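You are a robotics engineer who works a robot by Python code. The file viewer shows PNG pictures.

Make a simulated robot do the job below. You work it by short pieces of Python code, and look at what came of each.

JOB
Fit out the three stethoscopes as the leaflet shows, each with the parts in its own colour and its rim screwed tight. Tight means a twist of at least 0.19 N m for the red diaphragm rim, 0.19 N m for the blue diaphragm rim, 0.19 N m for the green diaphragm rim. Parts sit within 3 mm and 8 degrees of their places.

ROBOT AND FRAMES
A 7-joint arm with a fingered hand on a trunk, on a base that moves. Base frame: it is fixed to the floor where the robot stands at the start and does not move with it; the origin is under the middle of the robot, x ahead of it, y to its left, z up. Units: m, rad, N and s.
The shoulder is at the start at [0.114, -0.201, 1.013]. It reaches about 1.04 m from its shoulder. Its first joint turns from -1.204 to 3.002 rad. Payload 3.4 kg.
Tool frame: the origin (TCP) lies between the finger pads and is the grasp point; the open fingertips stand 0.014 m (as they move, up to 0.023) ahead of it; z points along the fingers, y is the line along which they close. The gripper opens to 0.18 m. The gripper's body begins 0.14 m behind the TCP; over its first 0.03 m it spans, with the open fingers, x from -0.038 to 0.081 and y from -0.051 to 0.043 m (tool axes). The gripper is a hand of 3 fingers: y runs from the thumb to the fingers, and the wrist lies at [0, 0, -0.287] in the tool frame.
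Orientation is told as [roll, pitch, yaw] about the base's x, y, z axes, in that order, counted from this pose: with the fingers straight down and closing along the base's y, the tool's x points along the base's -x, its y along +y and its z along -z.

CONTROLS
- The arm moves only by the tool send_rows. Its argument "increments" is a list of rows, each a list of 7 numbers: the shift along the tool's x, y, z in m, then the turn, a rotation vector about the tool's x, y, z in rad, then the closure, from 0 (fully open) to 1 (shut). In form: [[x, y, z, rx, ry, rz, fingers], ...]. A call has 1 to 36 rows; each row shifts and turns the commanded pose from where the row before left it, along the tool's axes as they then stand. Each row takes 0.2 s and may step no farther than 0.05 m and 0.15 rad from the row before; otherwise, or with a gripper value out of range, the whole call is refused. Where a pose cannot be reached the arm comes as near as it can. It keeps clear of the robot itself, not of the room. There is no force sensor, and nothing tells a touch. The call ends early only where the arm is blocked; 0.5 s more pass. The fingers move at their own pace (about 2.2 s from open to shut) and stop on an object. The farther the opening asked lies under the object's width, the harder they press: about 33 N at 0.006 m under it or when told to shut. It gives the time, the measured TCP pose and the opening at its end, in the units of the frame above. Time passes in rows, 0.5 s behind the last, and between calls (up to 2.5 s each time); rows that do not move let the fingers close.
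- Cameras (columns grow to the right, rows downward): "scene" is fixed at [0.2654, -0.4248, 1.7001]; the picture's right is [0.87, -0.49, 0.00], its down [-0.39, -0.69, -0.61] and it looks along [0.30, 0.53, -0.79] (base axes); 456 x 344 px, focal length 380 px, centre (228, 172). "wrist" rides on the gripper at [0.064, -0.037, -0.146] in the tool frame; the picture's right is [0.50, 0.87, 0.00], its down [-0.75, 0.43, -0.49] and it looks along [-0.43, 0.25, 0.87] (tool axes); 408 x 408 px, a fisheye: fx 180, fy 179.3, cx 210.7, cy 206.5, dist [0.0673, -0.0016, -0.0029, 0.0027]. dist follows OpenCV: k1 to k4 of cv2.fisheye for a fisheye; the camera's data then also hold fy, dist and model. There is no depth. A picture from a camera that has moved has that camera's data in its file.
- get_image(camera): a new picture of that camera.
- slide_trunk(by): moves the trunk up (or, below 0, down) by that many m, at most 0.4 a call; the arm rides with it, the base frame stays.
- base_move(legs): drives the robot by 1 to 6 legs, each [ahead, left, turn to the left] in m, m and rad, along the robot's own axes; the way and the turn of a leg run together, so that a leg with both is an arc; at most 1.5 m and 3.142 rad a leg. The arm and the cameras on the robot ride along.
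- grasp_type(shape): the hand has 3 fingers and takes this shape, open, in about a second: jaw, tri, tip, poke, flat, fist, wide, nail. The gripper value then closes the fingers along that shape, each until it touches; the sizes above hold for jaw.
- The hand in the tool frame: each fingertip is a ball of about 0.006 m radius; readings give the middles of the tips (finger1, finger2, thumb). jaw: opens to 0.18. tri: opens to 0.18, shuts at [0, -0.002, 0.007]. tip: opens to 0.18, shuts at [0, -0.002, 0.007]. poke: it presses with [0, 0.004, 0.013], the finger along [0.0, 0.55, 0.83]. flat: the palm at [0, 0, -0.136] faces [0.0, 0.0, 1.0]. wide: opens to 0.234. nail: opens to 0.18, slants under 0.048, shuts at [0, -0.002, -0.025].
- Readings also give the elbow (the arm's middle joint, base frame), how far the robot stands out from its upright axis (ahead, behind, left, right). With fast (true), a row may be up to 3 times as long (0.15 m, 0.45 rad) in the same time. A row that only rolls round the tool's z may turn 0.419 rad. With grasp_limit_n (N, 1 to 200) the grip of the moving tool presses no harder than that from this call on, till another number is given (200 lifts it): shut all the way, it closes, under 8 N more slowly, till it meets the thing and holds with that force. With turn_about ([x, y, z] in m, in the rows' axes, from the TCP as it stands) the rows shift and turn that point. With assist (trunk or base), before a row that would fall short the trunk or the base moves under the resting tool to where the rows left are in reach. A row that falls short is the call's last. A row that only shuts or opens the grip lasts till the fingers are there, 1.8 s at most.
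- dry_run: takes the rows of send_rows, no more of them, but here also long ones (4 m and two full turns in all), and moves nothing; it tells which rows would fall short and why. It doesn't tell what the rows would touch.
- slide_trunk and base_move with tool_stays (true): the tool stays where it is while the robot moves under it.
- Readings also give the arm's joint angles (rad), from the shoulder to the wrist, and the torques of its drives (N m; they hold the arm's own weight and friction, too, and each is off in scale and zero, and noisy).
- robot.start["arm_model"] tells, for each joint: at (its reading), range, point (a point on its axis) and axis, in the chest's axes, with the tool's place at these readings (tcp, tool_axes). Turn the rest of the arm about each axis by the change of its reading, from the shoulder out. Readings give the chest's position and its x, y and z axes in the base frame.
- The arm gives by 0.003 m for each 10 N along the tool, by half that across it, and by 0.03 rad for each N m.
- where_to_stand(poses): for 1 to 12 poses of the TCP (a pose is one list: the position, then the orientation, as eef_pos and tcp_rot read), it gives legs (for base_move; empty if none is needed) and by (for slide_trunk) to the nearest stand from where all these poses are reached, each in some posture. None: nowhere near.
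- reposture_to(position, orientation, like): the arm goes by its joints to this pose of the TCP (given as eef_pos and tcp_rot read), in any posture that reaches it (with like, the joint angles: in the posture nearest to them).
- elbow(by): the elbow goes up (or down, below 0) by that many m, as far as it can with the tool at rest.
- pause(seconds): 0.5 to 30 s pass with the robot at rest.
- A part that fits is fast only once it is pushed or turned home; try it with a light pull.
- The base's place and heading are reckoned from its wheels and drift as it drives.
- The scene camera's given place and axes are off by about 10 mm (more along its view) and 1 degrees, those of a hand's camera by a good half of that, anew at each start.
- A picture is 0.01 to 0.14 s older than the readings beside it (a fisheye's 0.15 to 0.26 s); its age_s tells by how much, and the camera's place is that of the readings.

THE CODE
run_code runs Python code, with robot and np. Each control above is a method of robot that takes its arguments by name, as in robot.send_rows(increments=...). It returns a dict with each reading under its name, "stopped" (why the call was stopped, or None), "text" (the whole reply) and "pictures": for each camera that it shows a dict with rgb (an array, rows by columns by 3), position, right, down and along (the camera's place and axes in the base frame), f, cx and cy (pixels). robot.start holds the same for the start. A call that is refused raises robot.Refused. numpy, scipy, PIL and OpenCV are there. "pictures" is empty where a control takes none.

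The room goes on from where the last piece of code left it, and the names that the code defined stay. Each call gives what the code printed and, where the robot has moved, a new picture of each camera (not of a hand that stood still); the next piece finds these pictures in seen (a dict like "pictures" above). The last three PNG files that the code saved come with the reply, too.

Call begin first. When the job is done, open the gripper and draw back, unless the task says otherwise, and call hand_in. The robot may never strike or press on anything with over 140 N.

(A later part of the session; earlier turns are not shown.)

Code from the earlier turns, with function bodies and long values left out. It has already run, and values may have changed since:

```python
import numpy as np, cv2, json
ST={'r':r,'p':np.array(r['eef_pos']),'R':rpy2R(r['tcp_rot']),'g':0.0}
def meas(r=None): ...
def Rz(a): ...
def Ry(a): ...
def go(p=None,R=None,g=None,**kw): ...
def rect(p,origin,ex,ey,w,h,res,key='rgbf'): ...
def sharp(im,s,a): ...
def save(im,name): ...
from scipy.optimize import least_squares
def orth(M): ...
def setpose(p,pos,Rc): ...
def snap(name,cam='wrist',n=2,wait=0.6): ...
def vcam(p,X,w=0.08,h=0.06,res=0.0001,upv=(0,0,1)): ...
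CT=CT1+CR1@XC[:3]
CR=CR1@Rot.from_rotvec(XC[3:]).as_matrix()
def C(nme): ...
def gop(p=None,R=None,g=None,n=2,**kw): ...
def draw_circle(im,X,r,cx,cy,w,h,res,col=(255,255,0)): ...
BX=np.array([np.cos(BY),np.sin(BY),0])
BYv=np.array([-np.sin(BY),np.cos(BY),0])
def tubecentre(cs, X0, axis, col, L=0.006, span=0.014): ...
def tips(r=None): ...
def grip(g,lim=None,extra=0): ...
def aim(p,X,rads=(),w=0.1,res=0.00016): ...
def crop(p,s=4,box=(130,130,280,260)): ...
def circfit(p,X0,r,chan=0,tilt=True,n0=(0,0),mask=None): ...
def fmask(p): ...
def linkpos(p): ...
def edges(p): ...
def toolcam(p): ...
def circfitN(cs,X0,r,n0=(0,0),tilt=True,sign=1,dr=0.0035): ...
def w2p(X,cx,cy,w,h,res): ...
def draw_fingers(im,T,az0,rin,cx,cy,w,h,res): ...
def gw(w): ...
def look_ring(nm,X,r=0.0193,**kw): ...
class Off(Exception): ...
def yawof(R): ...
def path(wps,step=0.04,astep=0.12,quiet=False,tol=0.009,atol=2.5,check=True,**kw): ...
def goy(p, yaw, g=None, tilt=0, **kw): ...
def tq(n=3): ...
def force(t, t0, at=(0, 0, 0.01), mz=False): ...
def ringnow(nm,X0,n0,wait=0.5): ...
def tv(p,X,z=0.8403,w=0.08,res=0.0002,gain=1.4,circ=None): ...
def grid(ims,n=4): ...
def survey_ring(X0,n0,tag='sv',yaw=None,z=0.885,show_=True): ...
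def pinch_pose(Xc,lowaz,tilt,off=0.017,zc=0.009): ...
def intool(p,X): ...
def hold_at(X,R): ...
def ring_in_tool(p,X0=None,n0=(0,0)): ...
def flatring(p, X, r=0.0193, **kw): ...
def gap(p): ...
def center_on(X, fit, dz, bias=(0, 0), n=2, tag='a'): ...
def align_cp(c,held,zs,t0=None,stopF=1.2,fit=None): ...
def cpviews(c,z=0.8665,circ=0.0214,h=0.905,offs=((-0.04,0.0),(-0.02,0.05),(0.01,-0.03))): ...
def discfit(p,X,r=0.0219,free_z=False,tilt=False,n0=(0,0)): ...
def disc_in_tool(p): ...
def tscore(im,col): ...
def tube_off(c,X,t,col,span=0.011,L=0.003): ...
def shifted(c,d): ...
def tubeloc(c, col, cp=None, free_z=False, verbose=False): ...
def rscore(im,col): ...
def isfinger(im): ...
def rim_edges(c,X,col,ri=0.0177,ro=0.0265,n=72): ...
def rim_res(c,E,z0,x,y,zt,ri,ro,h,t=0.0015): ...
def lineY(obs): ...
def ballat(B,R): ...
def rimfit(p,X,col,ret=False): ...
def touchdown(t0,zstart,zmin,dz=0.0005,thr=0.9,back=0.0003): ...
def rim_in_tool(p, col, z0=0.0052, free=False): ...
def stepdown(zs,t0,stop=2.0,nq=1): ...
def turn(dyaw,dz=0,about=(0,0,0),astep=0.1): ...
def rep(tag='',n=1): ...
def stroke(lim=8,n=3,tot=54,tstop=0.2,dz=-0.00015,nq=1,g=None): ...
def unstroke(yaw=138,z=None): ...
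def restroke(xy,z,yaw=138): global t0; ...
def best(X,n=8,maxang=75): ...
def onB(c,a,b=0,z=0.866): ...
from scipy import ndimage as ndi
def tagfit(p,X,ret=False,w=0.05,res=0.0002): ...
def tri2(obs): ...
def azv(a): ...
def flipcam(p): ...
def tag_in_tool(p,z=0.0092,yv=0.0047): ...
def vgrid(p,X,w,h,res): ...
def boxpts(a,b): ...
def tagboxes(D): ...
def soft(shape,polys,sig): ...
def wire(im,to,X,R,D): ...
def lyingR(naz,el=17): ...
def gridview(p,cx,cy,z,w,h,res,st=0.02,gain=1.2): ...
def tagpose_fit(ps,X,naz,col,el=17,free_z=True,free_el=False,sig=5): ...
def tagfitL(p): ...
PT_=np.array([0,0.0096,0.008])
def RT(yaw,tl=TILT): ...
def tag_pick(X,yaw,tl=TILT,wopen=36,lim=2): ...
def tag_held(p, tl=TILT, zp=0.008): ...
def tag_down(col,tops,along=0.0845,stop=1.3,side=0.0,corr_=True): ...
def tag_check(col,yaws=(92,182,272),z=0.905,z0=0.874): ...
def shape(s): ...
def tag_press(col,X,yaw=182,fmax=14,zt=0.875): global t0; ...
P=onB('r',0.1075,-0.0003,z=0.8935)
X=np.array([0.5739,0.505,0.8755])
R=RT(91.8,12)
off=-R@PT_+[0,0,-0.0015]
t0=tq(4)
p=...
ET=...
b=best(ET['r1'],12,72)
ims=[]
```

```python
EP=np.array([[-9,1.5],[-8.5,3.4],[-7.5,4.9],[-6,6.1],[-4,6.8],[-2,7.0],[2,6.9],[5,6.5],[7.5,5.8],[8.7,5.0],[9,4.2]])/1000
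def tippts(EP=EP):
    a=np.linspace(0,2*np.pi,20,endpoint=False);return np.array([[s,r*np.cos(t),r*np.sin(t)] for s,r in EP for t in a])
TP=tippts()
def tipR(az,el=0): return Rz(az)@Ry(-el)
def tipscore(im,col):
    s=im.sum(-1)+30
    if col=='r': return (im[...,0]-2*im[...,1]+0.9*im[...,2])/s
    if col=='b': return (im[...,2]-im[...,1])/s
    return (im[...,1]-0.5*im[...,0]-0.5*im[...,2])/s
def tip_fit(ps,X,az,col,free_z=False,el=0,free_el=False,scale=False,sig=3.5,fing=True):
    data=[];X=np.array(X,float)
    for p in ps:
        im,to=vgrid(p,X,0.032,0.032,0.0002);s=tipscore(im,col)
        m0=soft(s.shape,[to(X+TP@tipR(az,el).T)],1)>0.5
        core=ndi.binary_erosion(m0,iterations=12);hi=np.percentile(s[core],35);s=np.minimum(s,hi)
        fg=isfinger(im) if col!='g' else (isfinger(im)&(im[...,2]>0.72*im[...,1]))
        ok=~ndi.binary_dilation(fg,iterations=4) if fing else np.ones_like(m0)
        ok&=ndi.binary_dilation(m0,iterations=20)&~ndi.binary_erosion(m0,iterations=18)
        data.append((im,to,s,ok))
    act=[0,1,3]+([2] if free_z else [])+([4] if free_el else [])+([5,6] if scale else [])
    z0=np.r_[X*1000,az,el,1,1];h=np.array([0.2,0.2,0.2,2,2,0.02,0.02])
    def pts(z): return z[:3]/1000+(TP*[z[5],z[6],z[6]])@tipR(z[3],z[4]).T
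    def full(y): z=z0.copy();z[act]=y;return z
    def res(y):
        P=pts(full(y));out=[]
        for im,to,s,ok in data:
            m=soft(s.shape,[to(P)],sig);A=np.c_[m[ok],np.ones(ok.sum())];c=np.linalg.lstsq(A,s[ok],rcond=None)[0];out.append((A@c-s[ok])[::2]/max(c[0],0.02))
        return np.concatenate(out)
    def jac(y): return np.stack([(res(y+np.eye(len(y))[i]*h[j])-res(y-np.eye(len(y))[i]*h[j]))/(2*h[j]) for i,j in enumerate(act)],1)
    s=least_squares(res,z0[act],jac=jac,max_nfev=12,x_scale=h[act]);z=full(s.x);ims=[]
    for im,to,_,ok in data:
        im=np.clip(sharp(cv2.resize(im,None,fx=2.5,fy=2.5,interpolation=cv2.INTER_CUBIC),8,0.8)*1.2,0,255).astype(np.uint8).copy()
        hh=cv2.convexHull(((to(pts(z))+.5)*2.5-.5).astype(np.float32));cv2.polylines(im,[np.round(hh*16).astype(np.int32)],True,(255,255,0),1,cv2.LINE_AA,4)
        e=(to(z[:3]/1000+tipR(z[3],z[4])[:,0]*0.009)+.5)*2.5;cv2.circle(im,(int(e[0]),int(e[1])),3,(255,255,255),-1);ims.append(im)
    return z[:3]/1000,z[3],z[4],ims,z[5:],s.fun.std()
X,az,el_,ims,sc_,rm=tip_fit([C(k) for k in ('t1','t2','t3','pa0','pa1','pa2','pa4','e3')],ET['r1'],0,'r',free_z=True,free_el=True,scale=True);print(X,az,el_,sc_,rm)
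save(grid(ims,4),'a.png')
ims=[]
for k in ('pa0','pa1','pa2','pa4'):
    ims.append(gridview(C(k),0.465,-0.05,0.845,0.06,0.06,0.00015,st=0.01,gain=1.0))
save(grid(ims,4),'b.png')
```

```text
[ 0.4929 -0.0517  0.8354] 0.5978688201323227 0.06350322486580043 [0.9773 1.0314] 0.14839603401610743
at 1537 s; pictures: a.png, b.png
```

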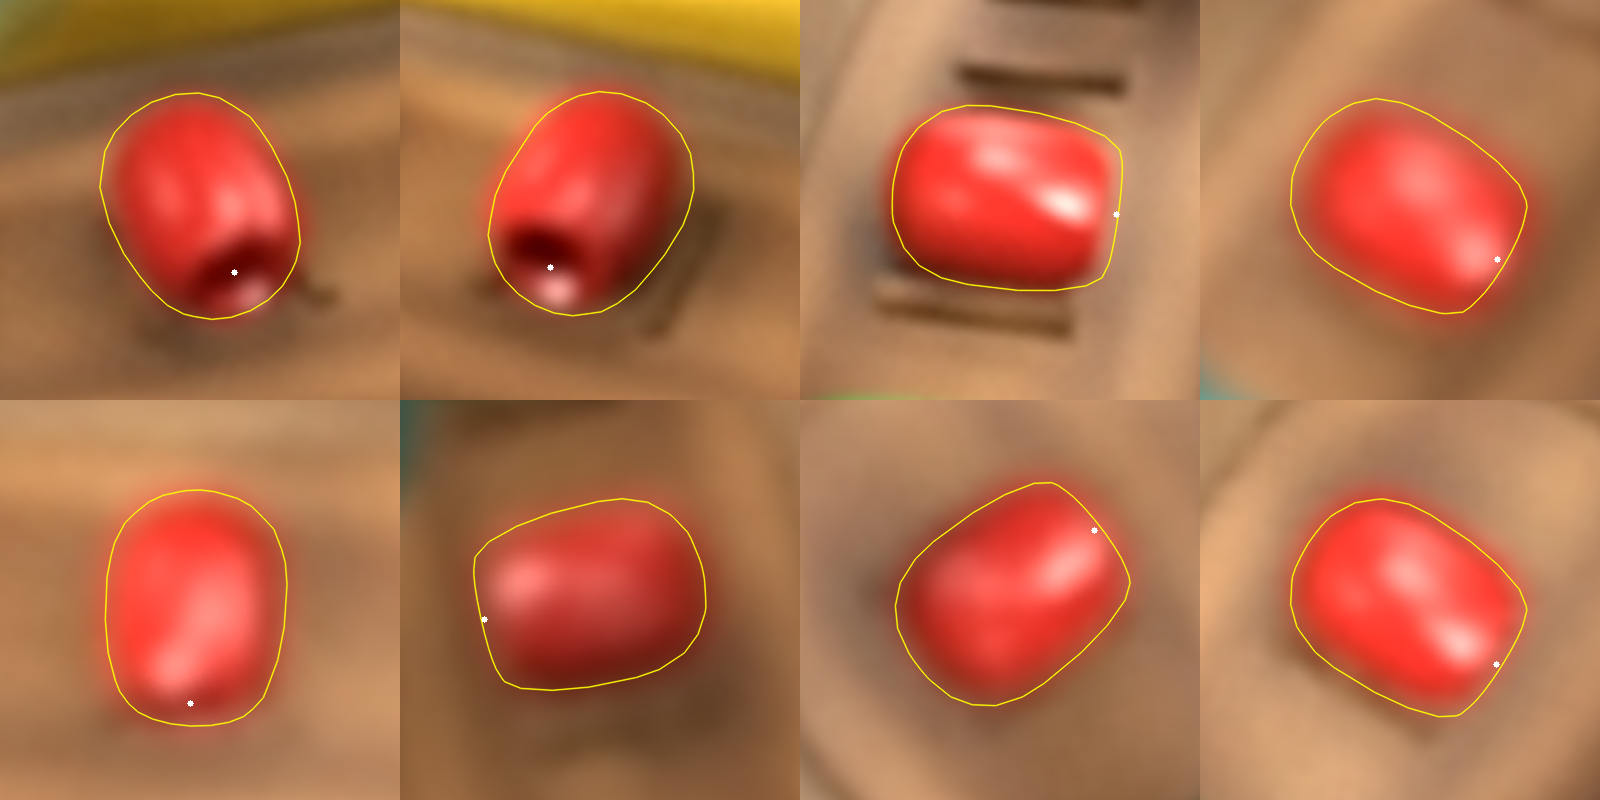

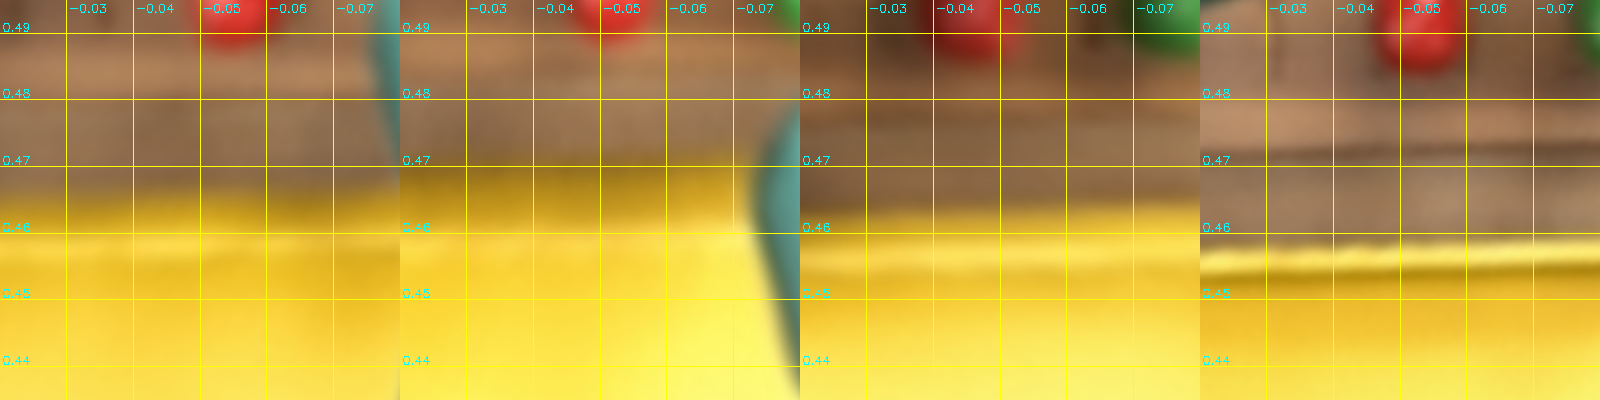

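```python
TP=tippts(EP*[0.98,1.0]);PE=np.array([0,0.007,0.0076]);TL=7
def tip_held(p,col,tl=TL,ahead=0.002,show=False):
    R=RT(270,tl);q=setpose(p,R@CT,R@CR);X0=R@PE-[ahead,0,0]
    X,az,_,ims,_,rm=tip_fit([q],X0,0,col);print('  tip off pinch mm',np.round((X-R@PE)*1000,1),'az %.1f rms %.2f'%(az,rm))
    return R.T@X,az,ims[0]
def tip_approach(X,az,col,tl=TL,ahead=0.002,wopen=23):
    yaw=(az+270);R=RT(yaw,tl);off=ahead*azv(az)-R@PE;grip(gw(wopen),3)
    gop(X+off+[0,0,0.016],R,step=0.015)
    for h in (0.016,0.008,0.004):
        go([*ST['p'][:2],X[2]+off[2]+h],quiet=True,step=0.003);p=C(snap('a'));X1,a1,_,ims,_,rm=tip_fit([p],X,az,col);d=X1+off-p['P']
        print(' h',h,np.round(d*1000,1),'az %.1f'%a1);go(ST['p']+np.r_[0.75*d[:2],0],quiet=True)
    return off,ims[0],p
ET['r1']=np.array([0.4929,-0.0517,0.8354])
go([*ST['p'][:2],0.93],quiet=True)
goy([0.50,-0.05,0.93],270.6,quiet=True);print(ST['r']['joint angles'],ST['r']['elbow'])
off,im,p=tip_approach(ET['r1'],0.6,'r')
save(np.hstack([im,cv2.resize(crop(p,5,(150,140,260,245)),(400,400))]),'a.png');print(off,ST['p'])
```

```text
[1.709, 1.545, -1.449, 2.185, -1.482, 1.705, -2.506] [0.2348, -0.2828, 1.1703]
gop [ 0.4889 -0.0517  0.8598] [array([-1.8, -1.2, -2.3]), array([0. , 1.2, 0.4])] [-0.01 -0.08 -0.18] q [ 1.57  1.49 -1.53  2.12 -1.54  1.63 -2.52]
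 h 0.016 [ -1.3  -0.8 -16.3] az -20.4
 h 0.008 [ 0.4 -0.3 -8.2] az -9.2
 h 0.004 [ 0.5  0.1 -4.1] az -5.4
[-0.004  -0.      0.0084] [ 0.4886 -0.0525  0.8478]
at 1552 s; pictures: scene, wrist, a.png
```

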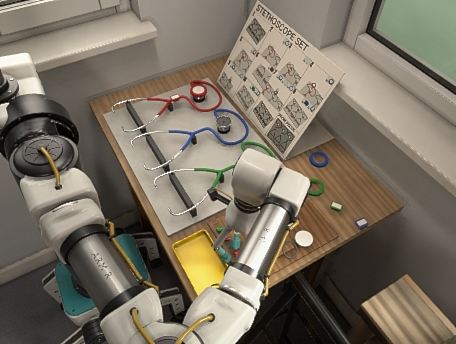

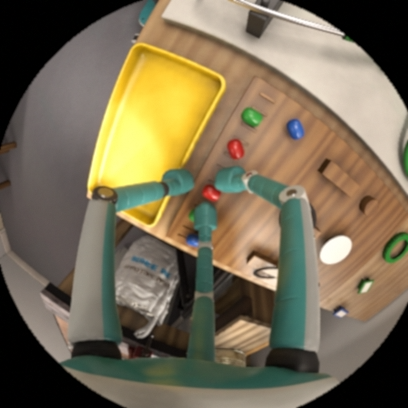

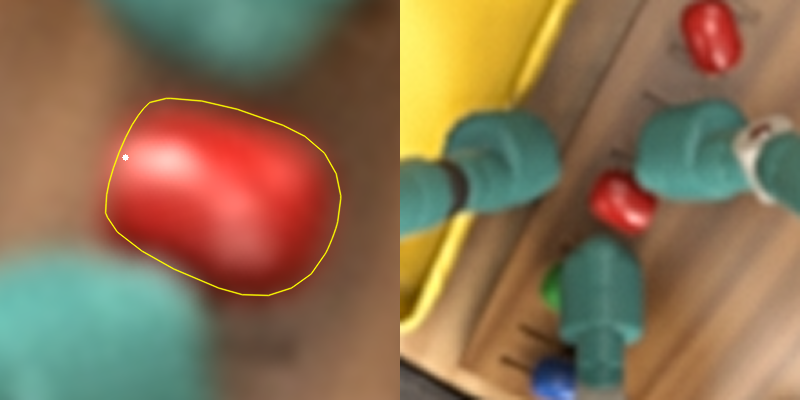

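```python
def tip_grab(col,zstart,lim=1.5,wc=9,tl=TL,ahead=0.002):
    global t0
    t0=tq(3)
    zc=touchdown(t0,zstart,zstart-0.006,thr=0.8,back=0.0004)
    p=C(snap('a'));ims=[crop(p,7,(170,160,245,230))];tip_held(p,col,tl,ahead);print('P',p['P'])
    grip(gw(wc),lim);print(tips(),np.round(force(tq(1),t0,at=PE),1))
    p=C(snap('a'));ims.append(crop(p,7,(170,160,245,230)));tip_held(p,col,tl,ahead)
    go(ST['p']+[0,0,0.005],quiet=True,step=0.0025);print(tips())
    p=C(snap('b'));ims.append(crop(p,7,(170,160,245,230)));h,az,im=tip_held(p,col,tl,ahead)
    save(np.hstack(ims),'a.png');save(im,'b.png');return h,az
heldE,azE=tip_grab('r',0.8455)
```

```text
touch at cmd z 0.8453 F [0.4 1.1 1. ]
  tip off pinch mm [-2.7  1.2  0. ] az -5.6 rms 0.13
P [ 0.4883 -0.0519  0.8476]
w 0.0171 r [14.  13.3 12.6] z [7.6 7.2 5.8] [-0.   0.1  0.1]
  tip off pinch mm [-3.5  0.6  0. ] az 0.1 rms 0.27
w 0.0166 r [14.  13.3 12.6] z [7.6 7.2 5.8]
  tip off pinch mm [-3.5  0.6  0. ] az 0.1 rms 0.27
at 1562 s; pictures: scene, wrist, a.png, b.png
```

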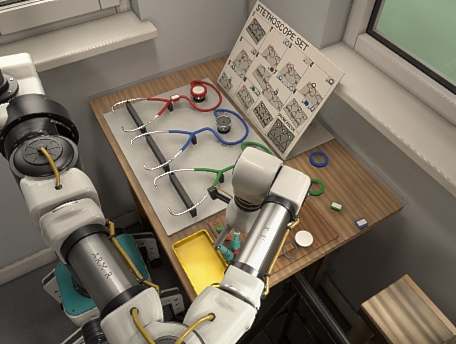

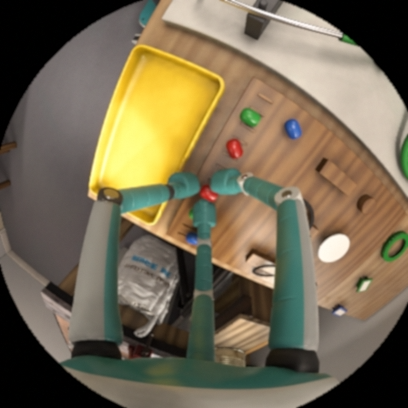

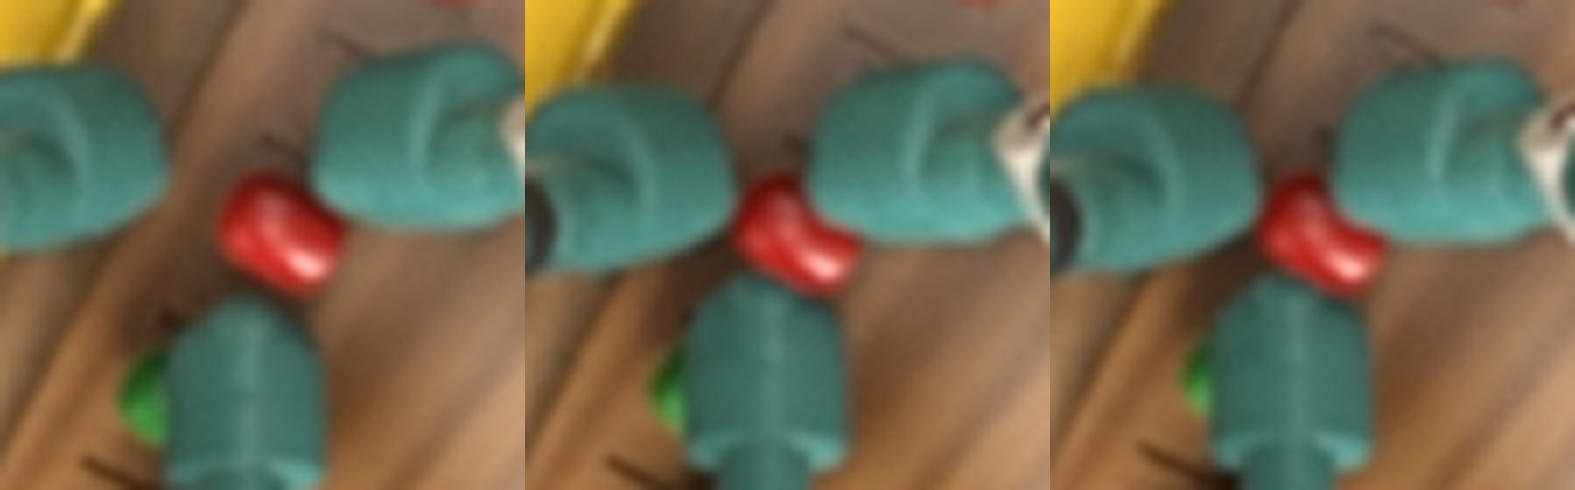

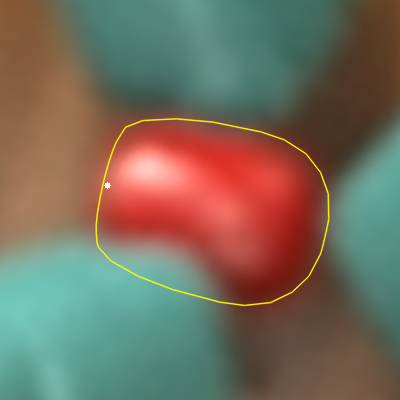

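```python
print(ST['p'],meas()[0])
go(ST['p']+[0.009,0.0005,0],quiet=True,step=0.004)
go(ST['p']+[0,0,-0.0052],quiet=True,step=0.002);print(np.round(force(tq(1),t0,at=PE),1),tips())
grip(gw(22),3);p=C(snap('a'));print(p['P'],ST['p']);tip_held(p,'r')
X1,a1,_,ims,_,rm=tip_fit([p],ET['r1']+[0.009,0,0],0,'r');print(X1,a1)
d=X1+off-p['P'];print(d);go(ST['p']+np.r_[0.8*d[:2],0],quiet=True)
t0=tq(3)
zc=touchdown(t0,ST['p'][2]-0.0005,ST['p'][2]-0.007,thr=0.8,back=0.0004)
p=C(snap('a'));print(p['P'],ST['p']);tip_held(p,'r');save(crop(p,7,(150,140,260,245)),'a.png')
```

```text
[ 0.4886 -0.0525  0.8507] [ 0.488  -0.0519  0.8507]
[-0.1  0.1 -0.7] w 0.0166 r [14.  13.3 12.6] z [7.6 7.2 5.8]
[ 0.498  -0.0523  0.8472] [ 0.4976 -0.052   0.8455]
  tip off pinch mm [-3.5  1.   0. ] az -9.3 rms 0.14
[ 0.5007 -0.0527  0.8354] -9.553204924175443
[-0.0012 -0.0004 -0.0035]
  touch at cmd z 0.8425 F [0.1 0.4 2.8]
[ 0.4968 -0.0531  0.8441] [ 0.4966 -0.0524  0.8429]
  tip off pinch mm [-2.2  0.9  0. ] az -9.1 rms 0.13
at 1579 s; pictures: scene, wrist, a.png
```

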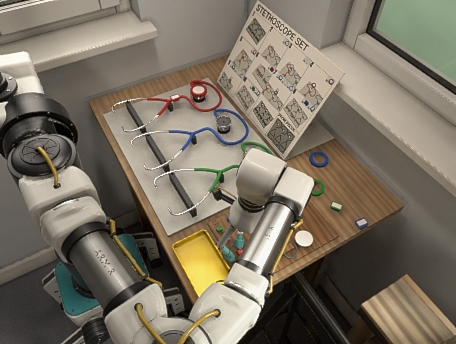

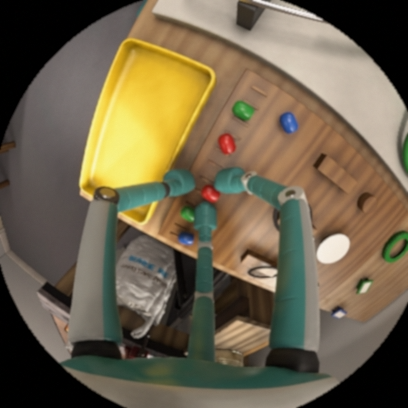

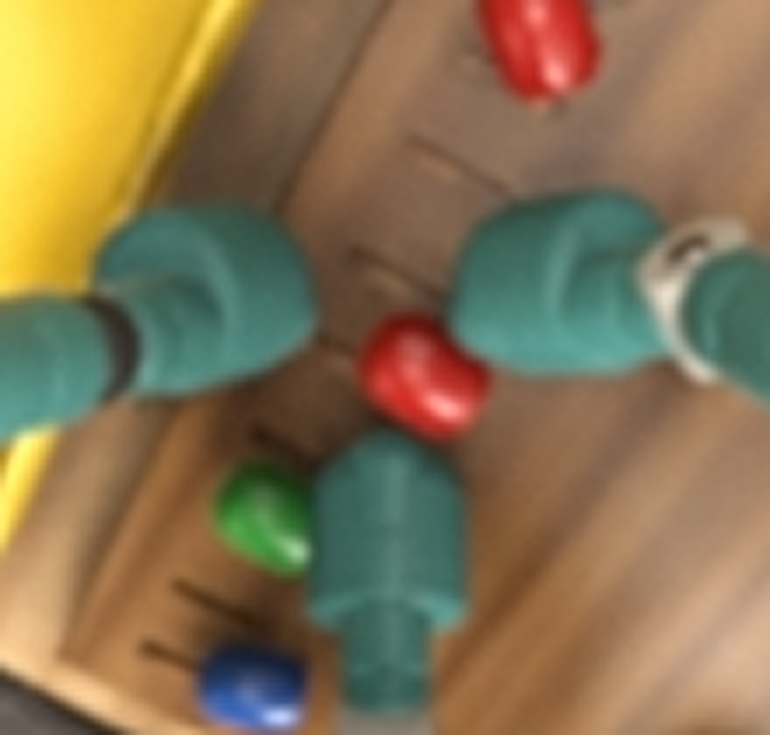

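```python
ims=[crop(p,7,(170,160,245,230))]
grip(gw(9),1.5);print(tips(),np.round(force(tq(1),t0,at=PE),1))
p=C(snap('a'));ims.append(crop(p,7,(170,160,245,230)));tip_held(p,'r')
go(ST['p']+[0,0,0.004],quiet=True,step=0.002);print(tips())
p=C(snap('b'));tip_held(p,'r')
robot.pause(seconds=10);p=C(snap('b'));ims.append(crop(p,7,(170,160,245,230)));heldE,azE,im=tip_held(p,'r');print(tips())
save(np.hstack(ims),'a.png');save(im,'b.png')
```

```text
w 0.0150 r [14.5 13.8 11.9] z [7.1 6.7 7.2] [-0.2  0.1  0.8]
  tip off pinch mm [-3.7 -0.5  0. ] az -6.4 rms 0.22
w 0.0150 r [14.5 13.8 11.9] z [7.1 6.7 7.2]
  tip off pinch mm [-3.8 -0.6  0. ] az -5.8 rms 0.22
  tip off pinch mm [-3.8 -0.6  0. ] az -5.6 rms 0.22
w 0.0150 r [14.5 13.8 11.9] z [7.1 6.7 7.2]
at 1594 s; pictures: scene, wrist, a.png, b.png
```

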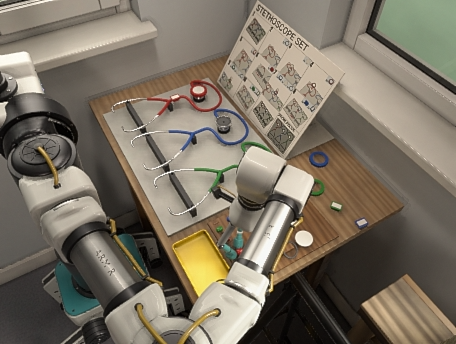

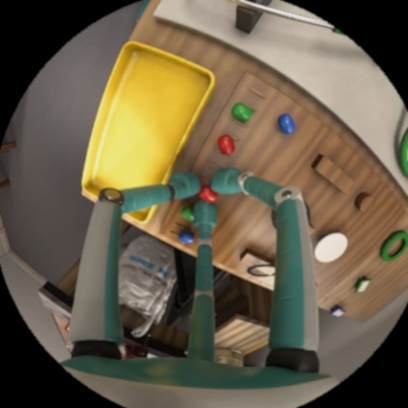

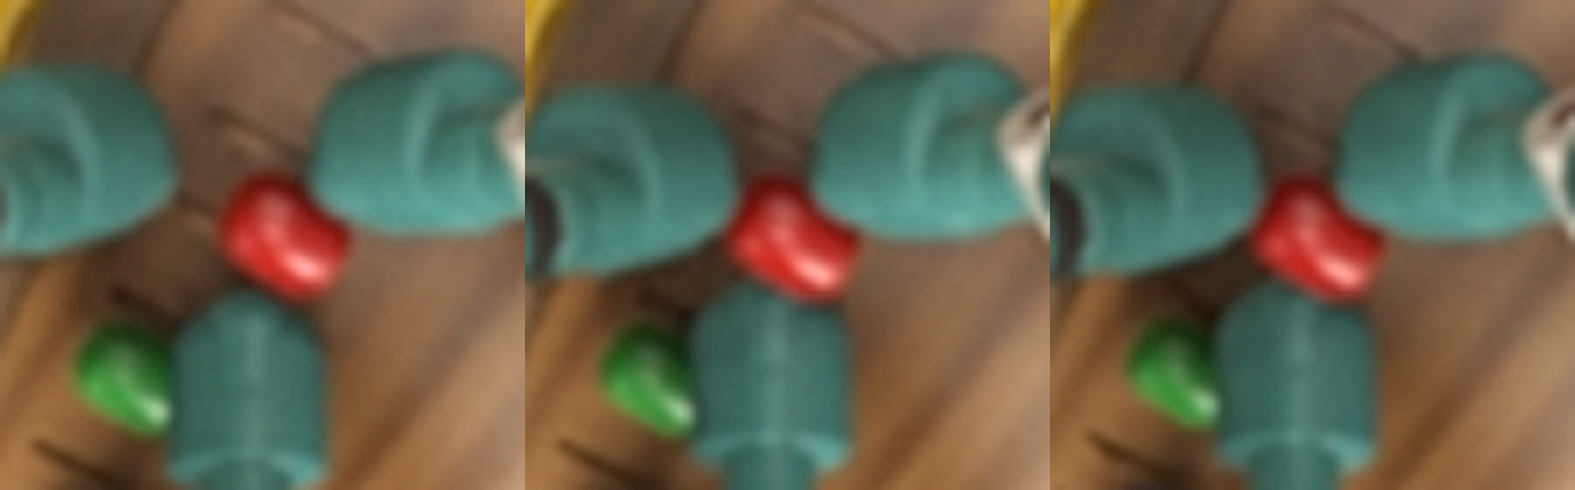

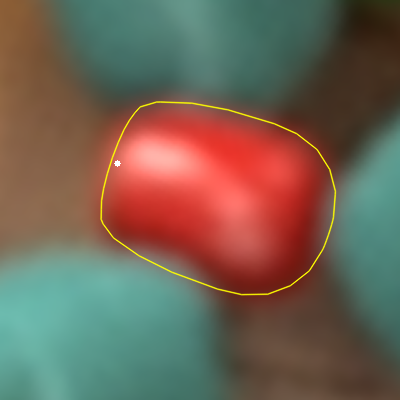

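```python
def goT(p,yaw,tl,y0,**kw):
    n=int(np.ceil(abs(yaw-y0)/60+1e-6)) or 1;p=np.array(p,float)
    return path([(ST['p']+(p-ST['p'])*(i+1)/n,RT(y0+(yaw-y0)*(i+1)/n,tl),ST['g']) for i in range(n)],**kw)
def earend(col,sg,z=0.866): return onB(col,0.2785,sg*0.0362,z)
def ear_view(p,E,sg,h=None,w=0.07,res=0.0001,gain=1.2):
    # top view at the tube's height, the tube's nominal outline drawn in
    c=E-sg*BYv*0.008;im=np.clip(sharp(rect(p,c+BX*0.025+BYv*w/2,-BYv,-BX,w,0.05,res),9,0.8)*gain,0,255).astype(np.uint8).copy()
    def px(P): return (int(round((w/2-(P-c)@BYv)/res)),int(round((0.025-(P-c)@BX)/res)))
    for s in (-1,1):
        for a in (0,0.006,0.012): cv2.line(im,px(E+s*BX*0.0024+sg*BYv*a),px(E+s*BX*0.0024+sg*BYv*(a+0.002)),(255,255,0),1)
    cv2.line(im,px(E+BX*0.006),px(E+BX*0.004),(255,255,0),1);cv2.line(im,px(E-BX*0.006),px(E-BX*0.004),(255,255,0),1)
    return im
go([*ST['p'][:2],0.915],quiet=True,step=0.01)
E=earend('r',-1);yawE=181.76+2;RE=RT(yawE,TL)
P=E+BYv*0.016-RE@heldE
goT([P[0],P[1],0.915],yawE,TL,270.6,step=0.016,astep=0.06);print(tips())
gop([P[0],P[1],P[2]+0.010],RE,step=0.008)
p=C(snap('a',n=3));h,az,im=tip_held(p,'r');print(tips(),p['P']+p['R']@h,E)
save(ear_view(p,E,-1),'a.png')
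save(np.hstack([ear_view(C(k),E,-1,w=0.04) for k in ('re0','re1','re2','re3')]),'b.png')
```

```text
t 1603.3 stop None p [0.3817 0.4812 0.9158] err mm [ 0.9 -0.5  0.8] rot err deg [-0.24  0.04  0.34] w 0.0151 q [1.847, -0.035, -1.585, 2.011, -1.464, 1.368, 0.4]
w 0.0151 r [14.5 13.8 10.7] z [7.1 6.7 7.5]
gop [0.3808 0.4817 0.8844] [array([-0.8, -0.6,  1.4]), array([-0.6,  0.1, -0.8])] [ 0.03  0.12 -0.17] q [ 1.82 -0.05 -1.65  2.01 -1.52  1.32  0.42]
  tip off pinch mm [-3.7 -0.2  0. ] az -5.8 rms 0.18
w 0.0151 r [14.5 13.8 10.7] z [7.1 6.7 7.5] [0.3803 0.4798 0.876 ] [0.3809 0.4634 0.866 ]
at 1607 s; pictures: scene, wrist, a.png, b.png
```

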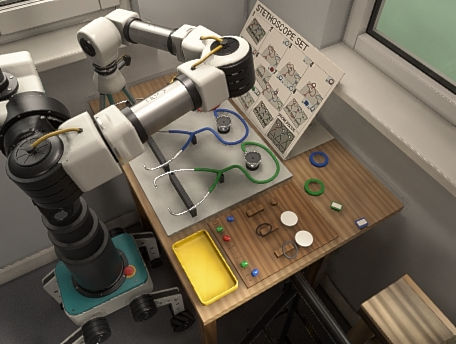

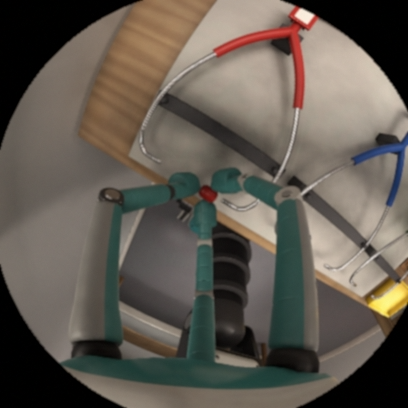

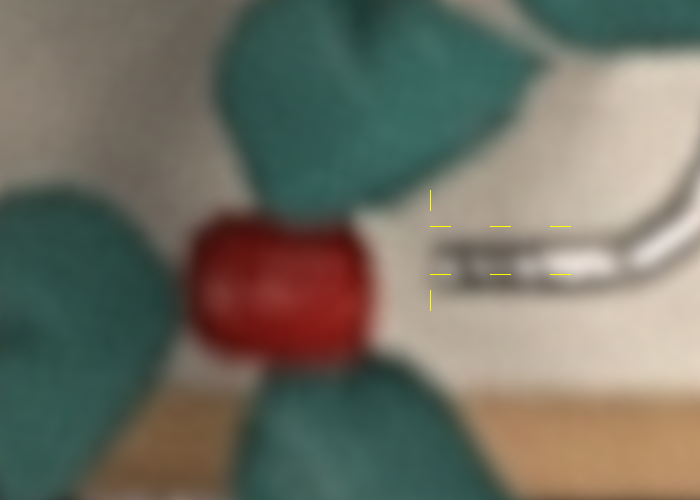

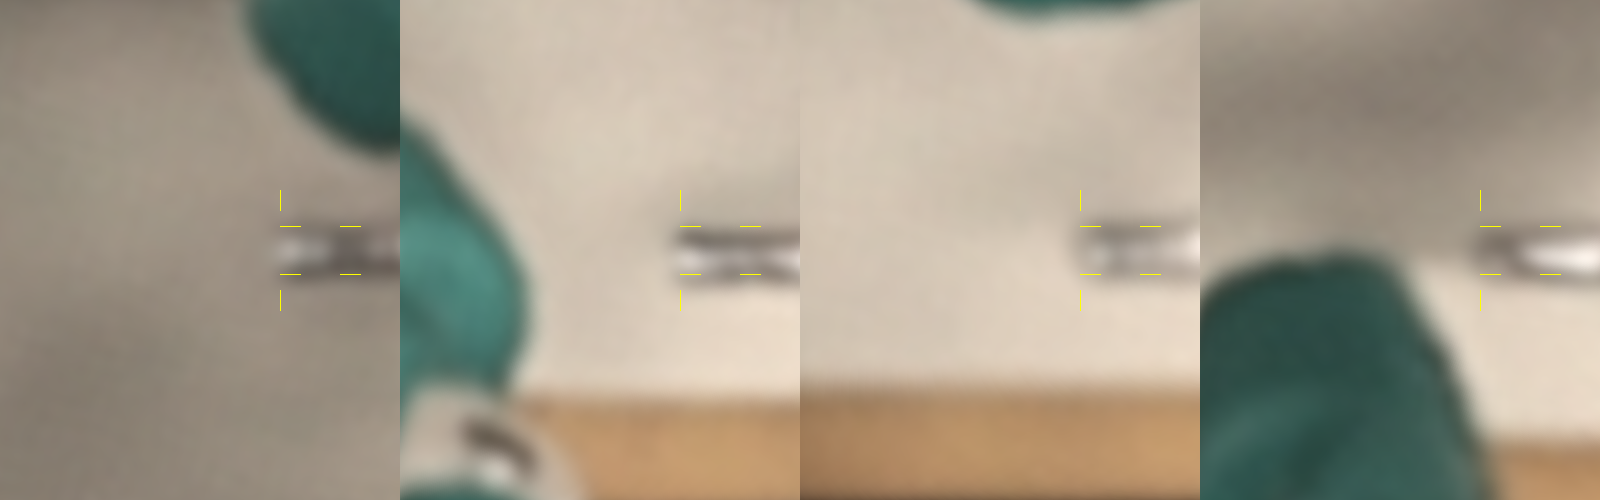

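```python
def ear_off(p,E,sg,a0=0.003,a1=0.013,pr=False):
    # offset of the chrome tube from E across its axis (along BX), from its two outer edges
    res=0.0001;im=rect(p,E+BX*0.008+sg*BYv*a0,sg*BYv,-BX,a1-a0,0.016,res).mean(2);s=im.mean(1);x=0.008-(np.arange(len(s))+.5)*res
    g=ndi.gaussian_filter1d(s,2,order=1);best_=None
    for w in range(46,62):
        sc=-g[:-w]+g[w:];i=int(np.argmax(sc))
        if best_ is None or sc[i]>best_[0]: best_=(sc[i],0.5*(x[i]+x[i+w]),w)
    if pr: print('  tube off %.1f width %.1f score %.2f'%(1000*best_[1],best_[2]/10,best_[0]))
    return best_[1]
o=ear_off(p,E,-1,pr=True)
for k in ('re0','re1','re2','re3'): ear_off(C(k),E,-1,pr=True)
FB=np.array([0.0122,0.007,0.0071])
Pt=E+BX*o*0.7-BYv*0.007-RE@FB
go([*ST['p'][:2],0.889],quiet=True,step=0.004);go([Pt[0],Pt[1],0.889],quiet=True,step=0.006)
p=C(snap('a'));save(ear_view(p,E,-1),'a.png');print(p['P'],ST['p'])
t0=tq(3);zc=touchdown(t0,0.887,0.879,dz=0.0004,thr=0.6,back=0.001)
p=C(snap('a'));print(p['P'],ST['p'],tips());tip_held(p,'r')
```

```text
tube off -1.6 width 5.9 score 4.45
  tube off -0.1 width 6.0 score 2.22
  tube off -0.8 width 5.7 score 4.31
  tube off -0.1 width 6.1 score 2.32
  tube off -0.5 width 6.1 score 2.38
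[0.3672 0.4636 0.8888] [0.3674 0.4616 0.889 ]
  touch at cmd z 0.8853 F [-0.3 -0.3  0.9]
[0.3682 0.4619 0.8849] [0.3674 0.4616 0.8863] w 0.0152 r [13.5 13.8 10.7] z [7.3 6.7 7.5]
  tip off pinch mm [-3.7 -0.5  0. ] az -4.0 rms 0.18
at 1619 s; pictures: scene, wrist, a.png
```

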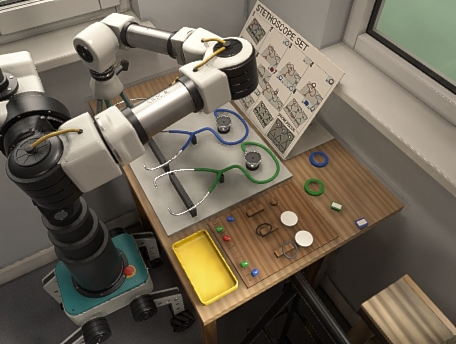

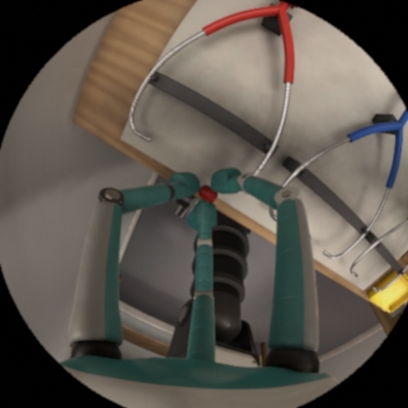

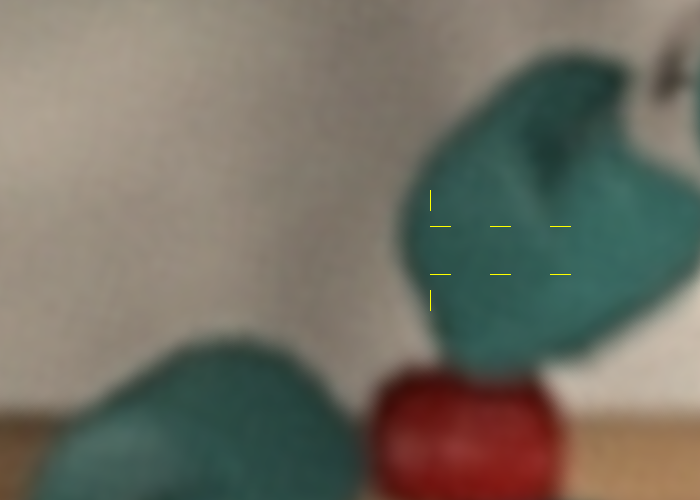

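```python
zI=zc-0.0025-0.0068;E[2]=0.8668
go([*ST['p'][:2],0.889],quiet=True,step=0.004)
P=E+BX*o*0.7+BYv*0.013-RE@heldE
go([P[0],P[1],0.889],quiet=True,step=0.006);go([P[0],P[1],zI],quiet=True,step=0.004)
def ear_meas(col,E,sg,n=2,wait=0.6,a0=0.003,a1=0.013):
    p=C(snap('a',n=n,wait=wait));h,az,im=tip_held(p,col);Xh=p['P']+p['R']@h
    E2=E.copy();E2[2]=Xh[2];o=ear_off(p,E2,sg,a0,a1);dx=(E2-Xh)@BX+o;gap=sg*(E2-Xh)@BYv-0.0088
    print('  tip z %.4f dx %.1f gap %.1f'%(Xh[2],dx*1000,gap*1000));return p,dx,gap,E2+BX*o
for i in range(3):
    p,dx,gap,E2=ear_meas('r',E,-1)
    if i<2: go(ST['p']+BX*dx*0.8,quiet=True)
t0=tq(3)
save(ear_view(p,E2,-1),'a.png')
```

```text
tip off pinch mm [-3.6 -0.3  0. ] az -6.4 rms 0.18
  tip z 0.8666 dx 0.9 gap 4.3
  tip off pinch mm [-3.6 -0.4  0. ] az -5.6 rms 0.17
  tip z 0.8670 dx -0.4 gap 5.9
  tip off pinch mm [-3.7 -0.3  0. ] az -5.7 rms 0.18
  tip z 0.8675 dx 0.2 gap 4.3
at 1626 s; pictures: scene, wrist, a.png
```

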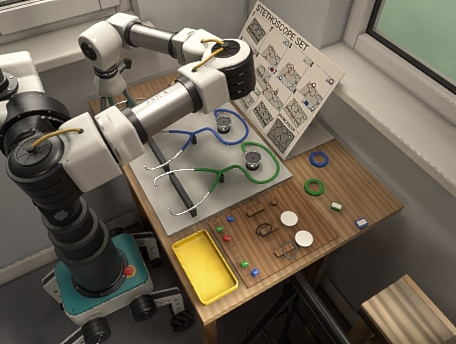

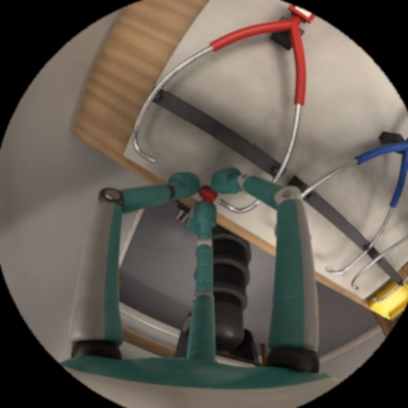

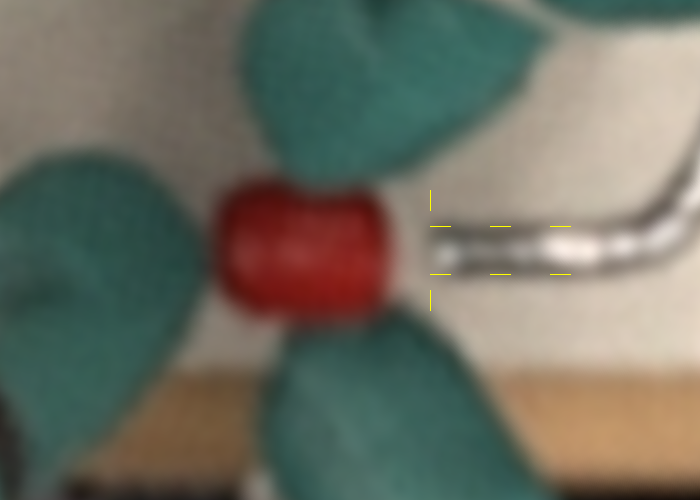

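```python
def ear_push(col,E,sg,steps,stop=1.2,nq=1):
    ims=[]
    for s in steps:
        go(ST['p']+sg*BYv*s,quiet=True,step=0.002,tol=0.014);F=force(tq(nq),t0,at=PE)
        p=C(snap('a',wait=0));R=RT(270,TL);q=setpose(p,R@CT,R@CR);X,az,_,_,_,rm=tip_fit([q],R@PE-[0.003,0,0],0,col)
        Xh=p['P']+p['R']@R.T@X;dep=0.0088-sg*(E-Xh)@BYv;depc=0.0088-sg*(E-ST['p']-ST['R']@R.T@X)@BYv
        print('depth meas %.1f cmd %.1f'%(1000*dep,1000*depc),'Fax %.1f Fx %.1f Fz %.1f'%(-sg*F@BYv,F@BX,F[2]),'in hand',np.round((X-R@PE)[:2]*1000,1),'az %.1f'%az,tips())
        E2=E.copy();E2[2]=Xh[2];ims.append(cv2.resize(ear_view(p,E2,sg,w=0.05),None,fx=0.7,fy=0.7))
        if -sg*F@BYv>stop: break
    save(grid(ims[-8:],4),'a.png');return -sg*F@BYv
ear_push('r',E,-1,[0.0025]+[0.001]*11)
```

```text
depth meas -1.4 cmd -1.5 Fax 0.0 Fx -0.1 Fz -0.6 in hand [-3.6 -0.3] az -6.0 w 0.0152 r [13.5 13.8 10.7] z [7.3 6.7 7.5]
depth meas -0.7 cmd -0.4 Fax 0.1 Fx 0.0 Fz 0.3 in hand [-3.5 -0.4] az -6.2 w 0.0152 r [13.5 13.8 10.7] z [7.3 6.7 7.5]
depth meas -0.6 cmd 0.4 Fax 0.3 Fx -0.3 Fz 0.2 in hand [-3.7 -0.5] az -7.2 w 0.0152 r [13.5 13.8 12.2] z [7.3 6.7 7.3]
depth meas 0.2 cmd 1.2 Fax 0.6 Fx -0.5 Fz -0.3 in hand [-3.8 -0.5] az -7.8 w 0.0153 r [13.5 13.8 12.2] z [7.3 6.7 7.3]
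depth meas 0.5 cmd 1.7 Fax 1.5 Fx -0.2 Fz -1.4 in hand [-4.4 -0.3] az -7.1 w 0.0155 r [12.7 13.1 12.2] z [7.5 7.4 7.3]
at 1631 s; pictures: scene, wrist, a.png
```

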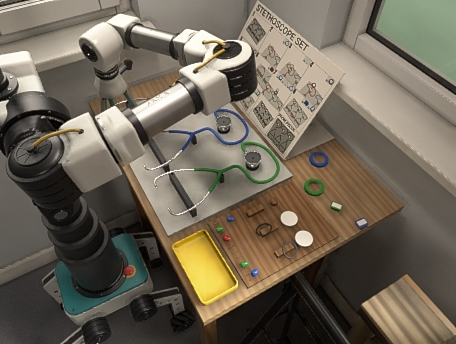

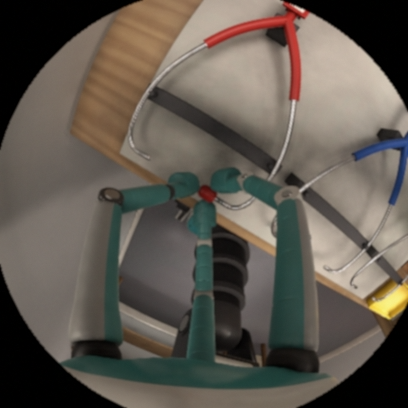

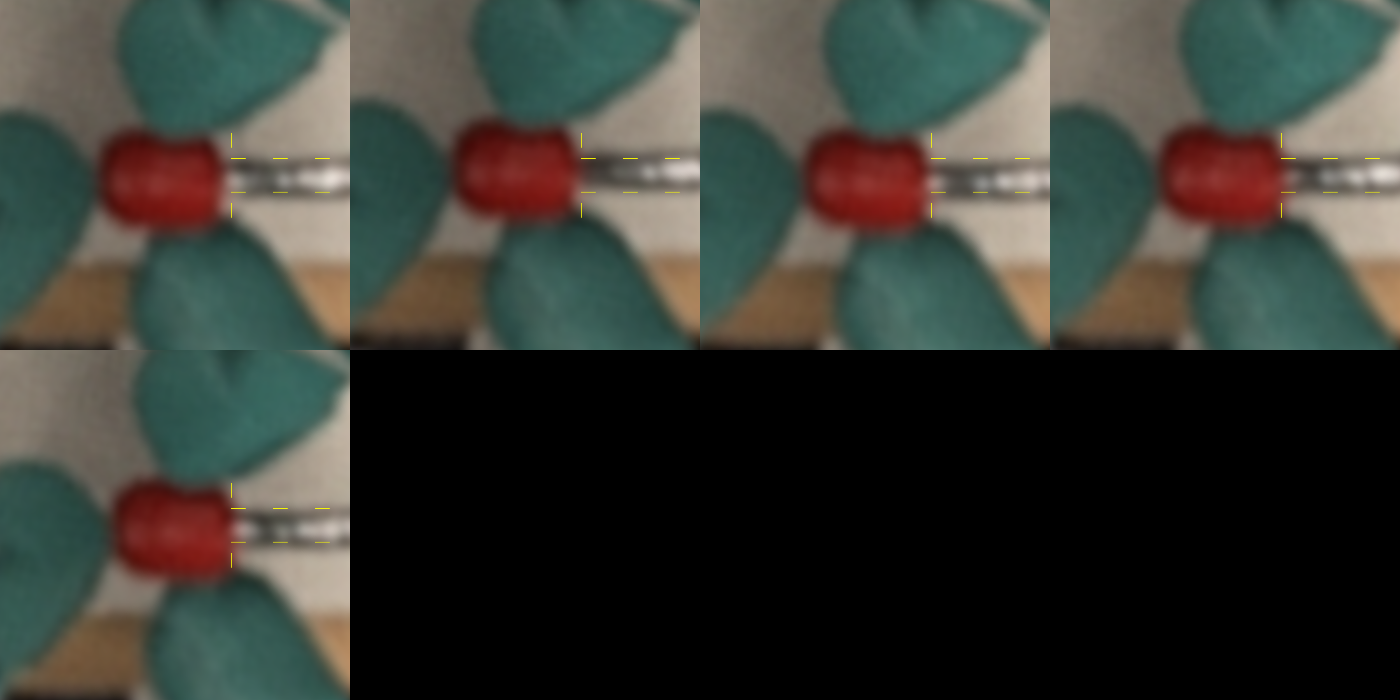

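```python
print('F',np.round(force(tq(3),t0,at=PE),2))
go(ST['p']+BYv*0.001,quiet=True);print('F',np.round(force(tq(3),t0,at=PE),2))
go(ST['p']+[-0.0003,0,-0.0008],quiet=True);print('F',np.round(force(tq(3),t0,at=PE),2))
ear_push('r',E,-1,[0.0008]*10,nq=2)
```

```text
F [-0.02  1.23 -0.33]
F [-0.02  1.06 -0.07]
F [-0.18  0.98 -0.25]
depth meas 0.7 cmd 1.5 Fax 1.2 Fx -0.2 Fz 0.1 in hand [-4.4 -0.4] az -8.2 w 0.0154 r [14.2 13.6 12.2] z [7.1 6.7 7.3]
at 1638 s; pictures: scene, wrist, a.png
```

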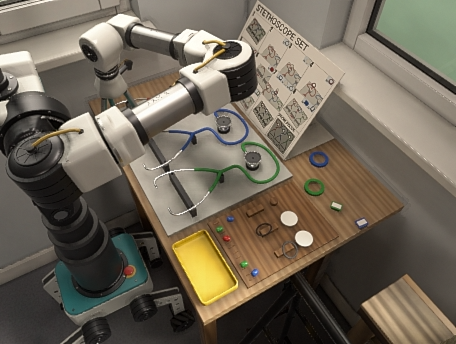

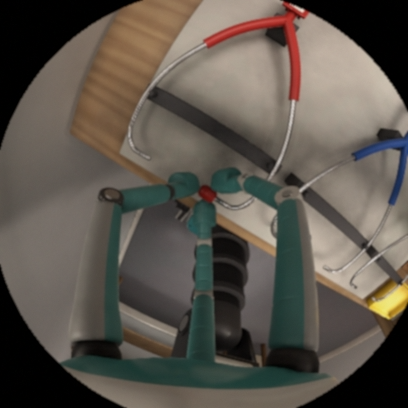

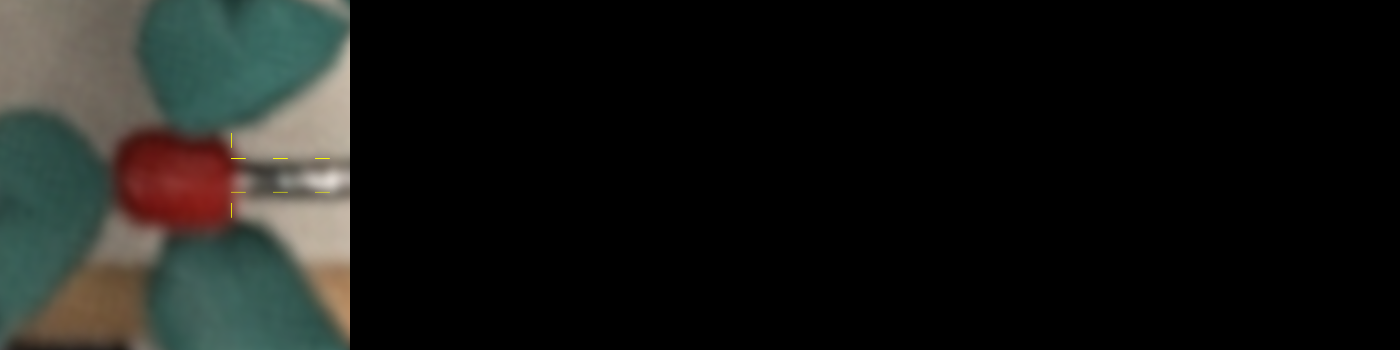

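```python
Pc=ST['p'].copy()
def peck(col,E,sg,Pc,dz,dx=None,back=0.003,fw=0.0):
    ray_=(0.42 if sg<0 else -0.42)*BX
    o=ray_*dz+np.array([0,0,dz])+(0 if dx is None else dx*BX)
    go(ST['p']-sg*BYv*((ST['p']-Pc)@BYv*sg+back),quiet=True,step=0.002);go(Pc+o-sg*BYv*back,quiet=True,step=0.002)
    p,dx_,gap,E2=ear_meas(col,E,sg,a0=0.004);Fb=force(tq(2),t0,at=PE);print('dz %.1f free F'%(1000*dz),np.round(Fb,2))
    return ear_push(col,E,sg,[back-0.0015,0.0008,0.0007+fw],nq=2)
for dz in (-0.001,0.0017):
    f=peck('r',E,-1,Pc,dz)
    if f<0.5: break
```

```text
tip off pinch mm [-3.7 -0.3  0. ] az -6.3 rms 0.17
  tip z 0.8672 dx -0.3 gap 1.7
dz -1.0 free F [-0.08  0.06 -0.25]
depth meas -0.9 cmd 0.6 Fax 0.4 Fx -0.5 Fz -0.7 in hand [-3.7 -0.6] az -7.2 w 0.0148 r [13.6 13.4 12.2] z [6.9 7.6 7.3]
depth meas 0.7 cmd 1.0 Fax 0.8 Fx -0.0 Fz -0.1 in hand [-4.1 -0.7] az -7.3 w 0.0158 r [14.1 13.5 12.2] z [7.  6.3 7.3]
depth meas 0.7 cmd 1.7 Fax 0.8 Fx -0.1 Fz -0.1 in hand [-4.2 -0.7] az -8.0 w 0.0152 r [14.1 13.5 12.2] z [7.  6.3 7.3]
  tip off pinch mm [-3.6 -0.6  0. ] az -6.7 rms 0.17
  tip z 0.8689 dx -0.0 gap 1.1
dz 1.7 free F [-0.02 -0.02 -0.02]
depth meas 0.4 cmd 0.7 Fax 0.1 Fx -0.1 Fz -0.0 in hand [-3.6 -0.6] az -7.6 w 0.0151 r [14.1 14.2 12.2] z [7.  7.1 7.3]
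depth meas 0.4 cmd 1.5 Fax 0.1 Fx -0.1 Fz -0.6 in hand [-3.6 -0.6] az -7.1 w 0.0151 r [14.1 14.2 12.2] z [7.  7.1 7.3]
depth meas 0.5 cmd 1.7 Fax 1.0 Fx -0.1 Fz -0.3 in hand [-4.1 -0.6] az -5.1 w 0.0148 r [14.1 14.2 12.2] z [7.  7.1 7.3]
at 1653 s; pictures: scene, wrist, a.png
```

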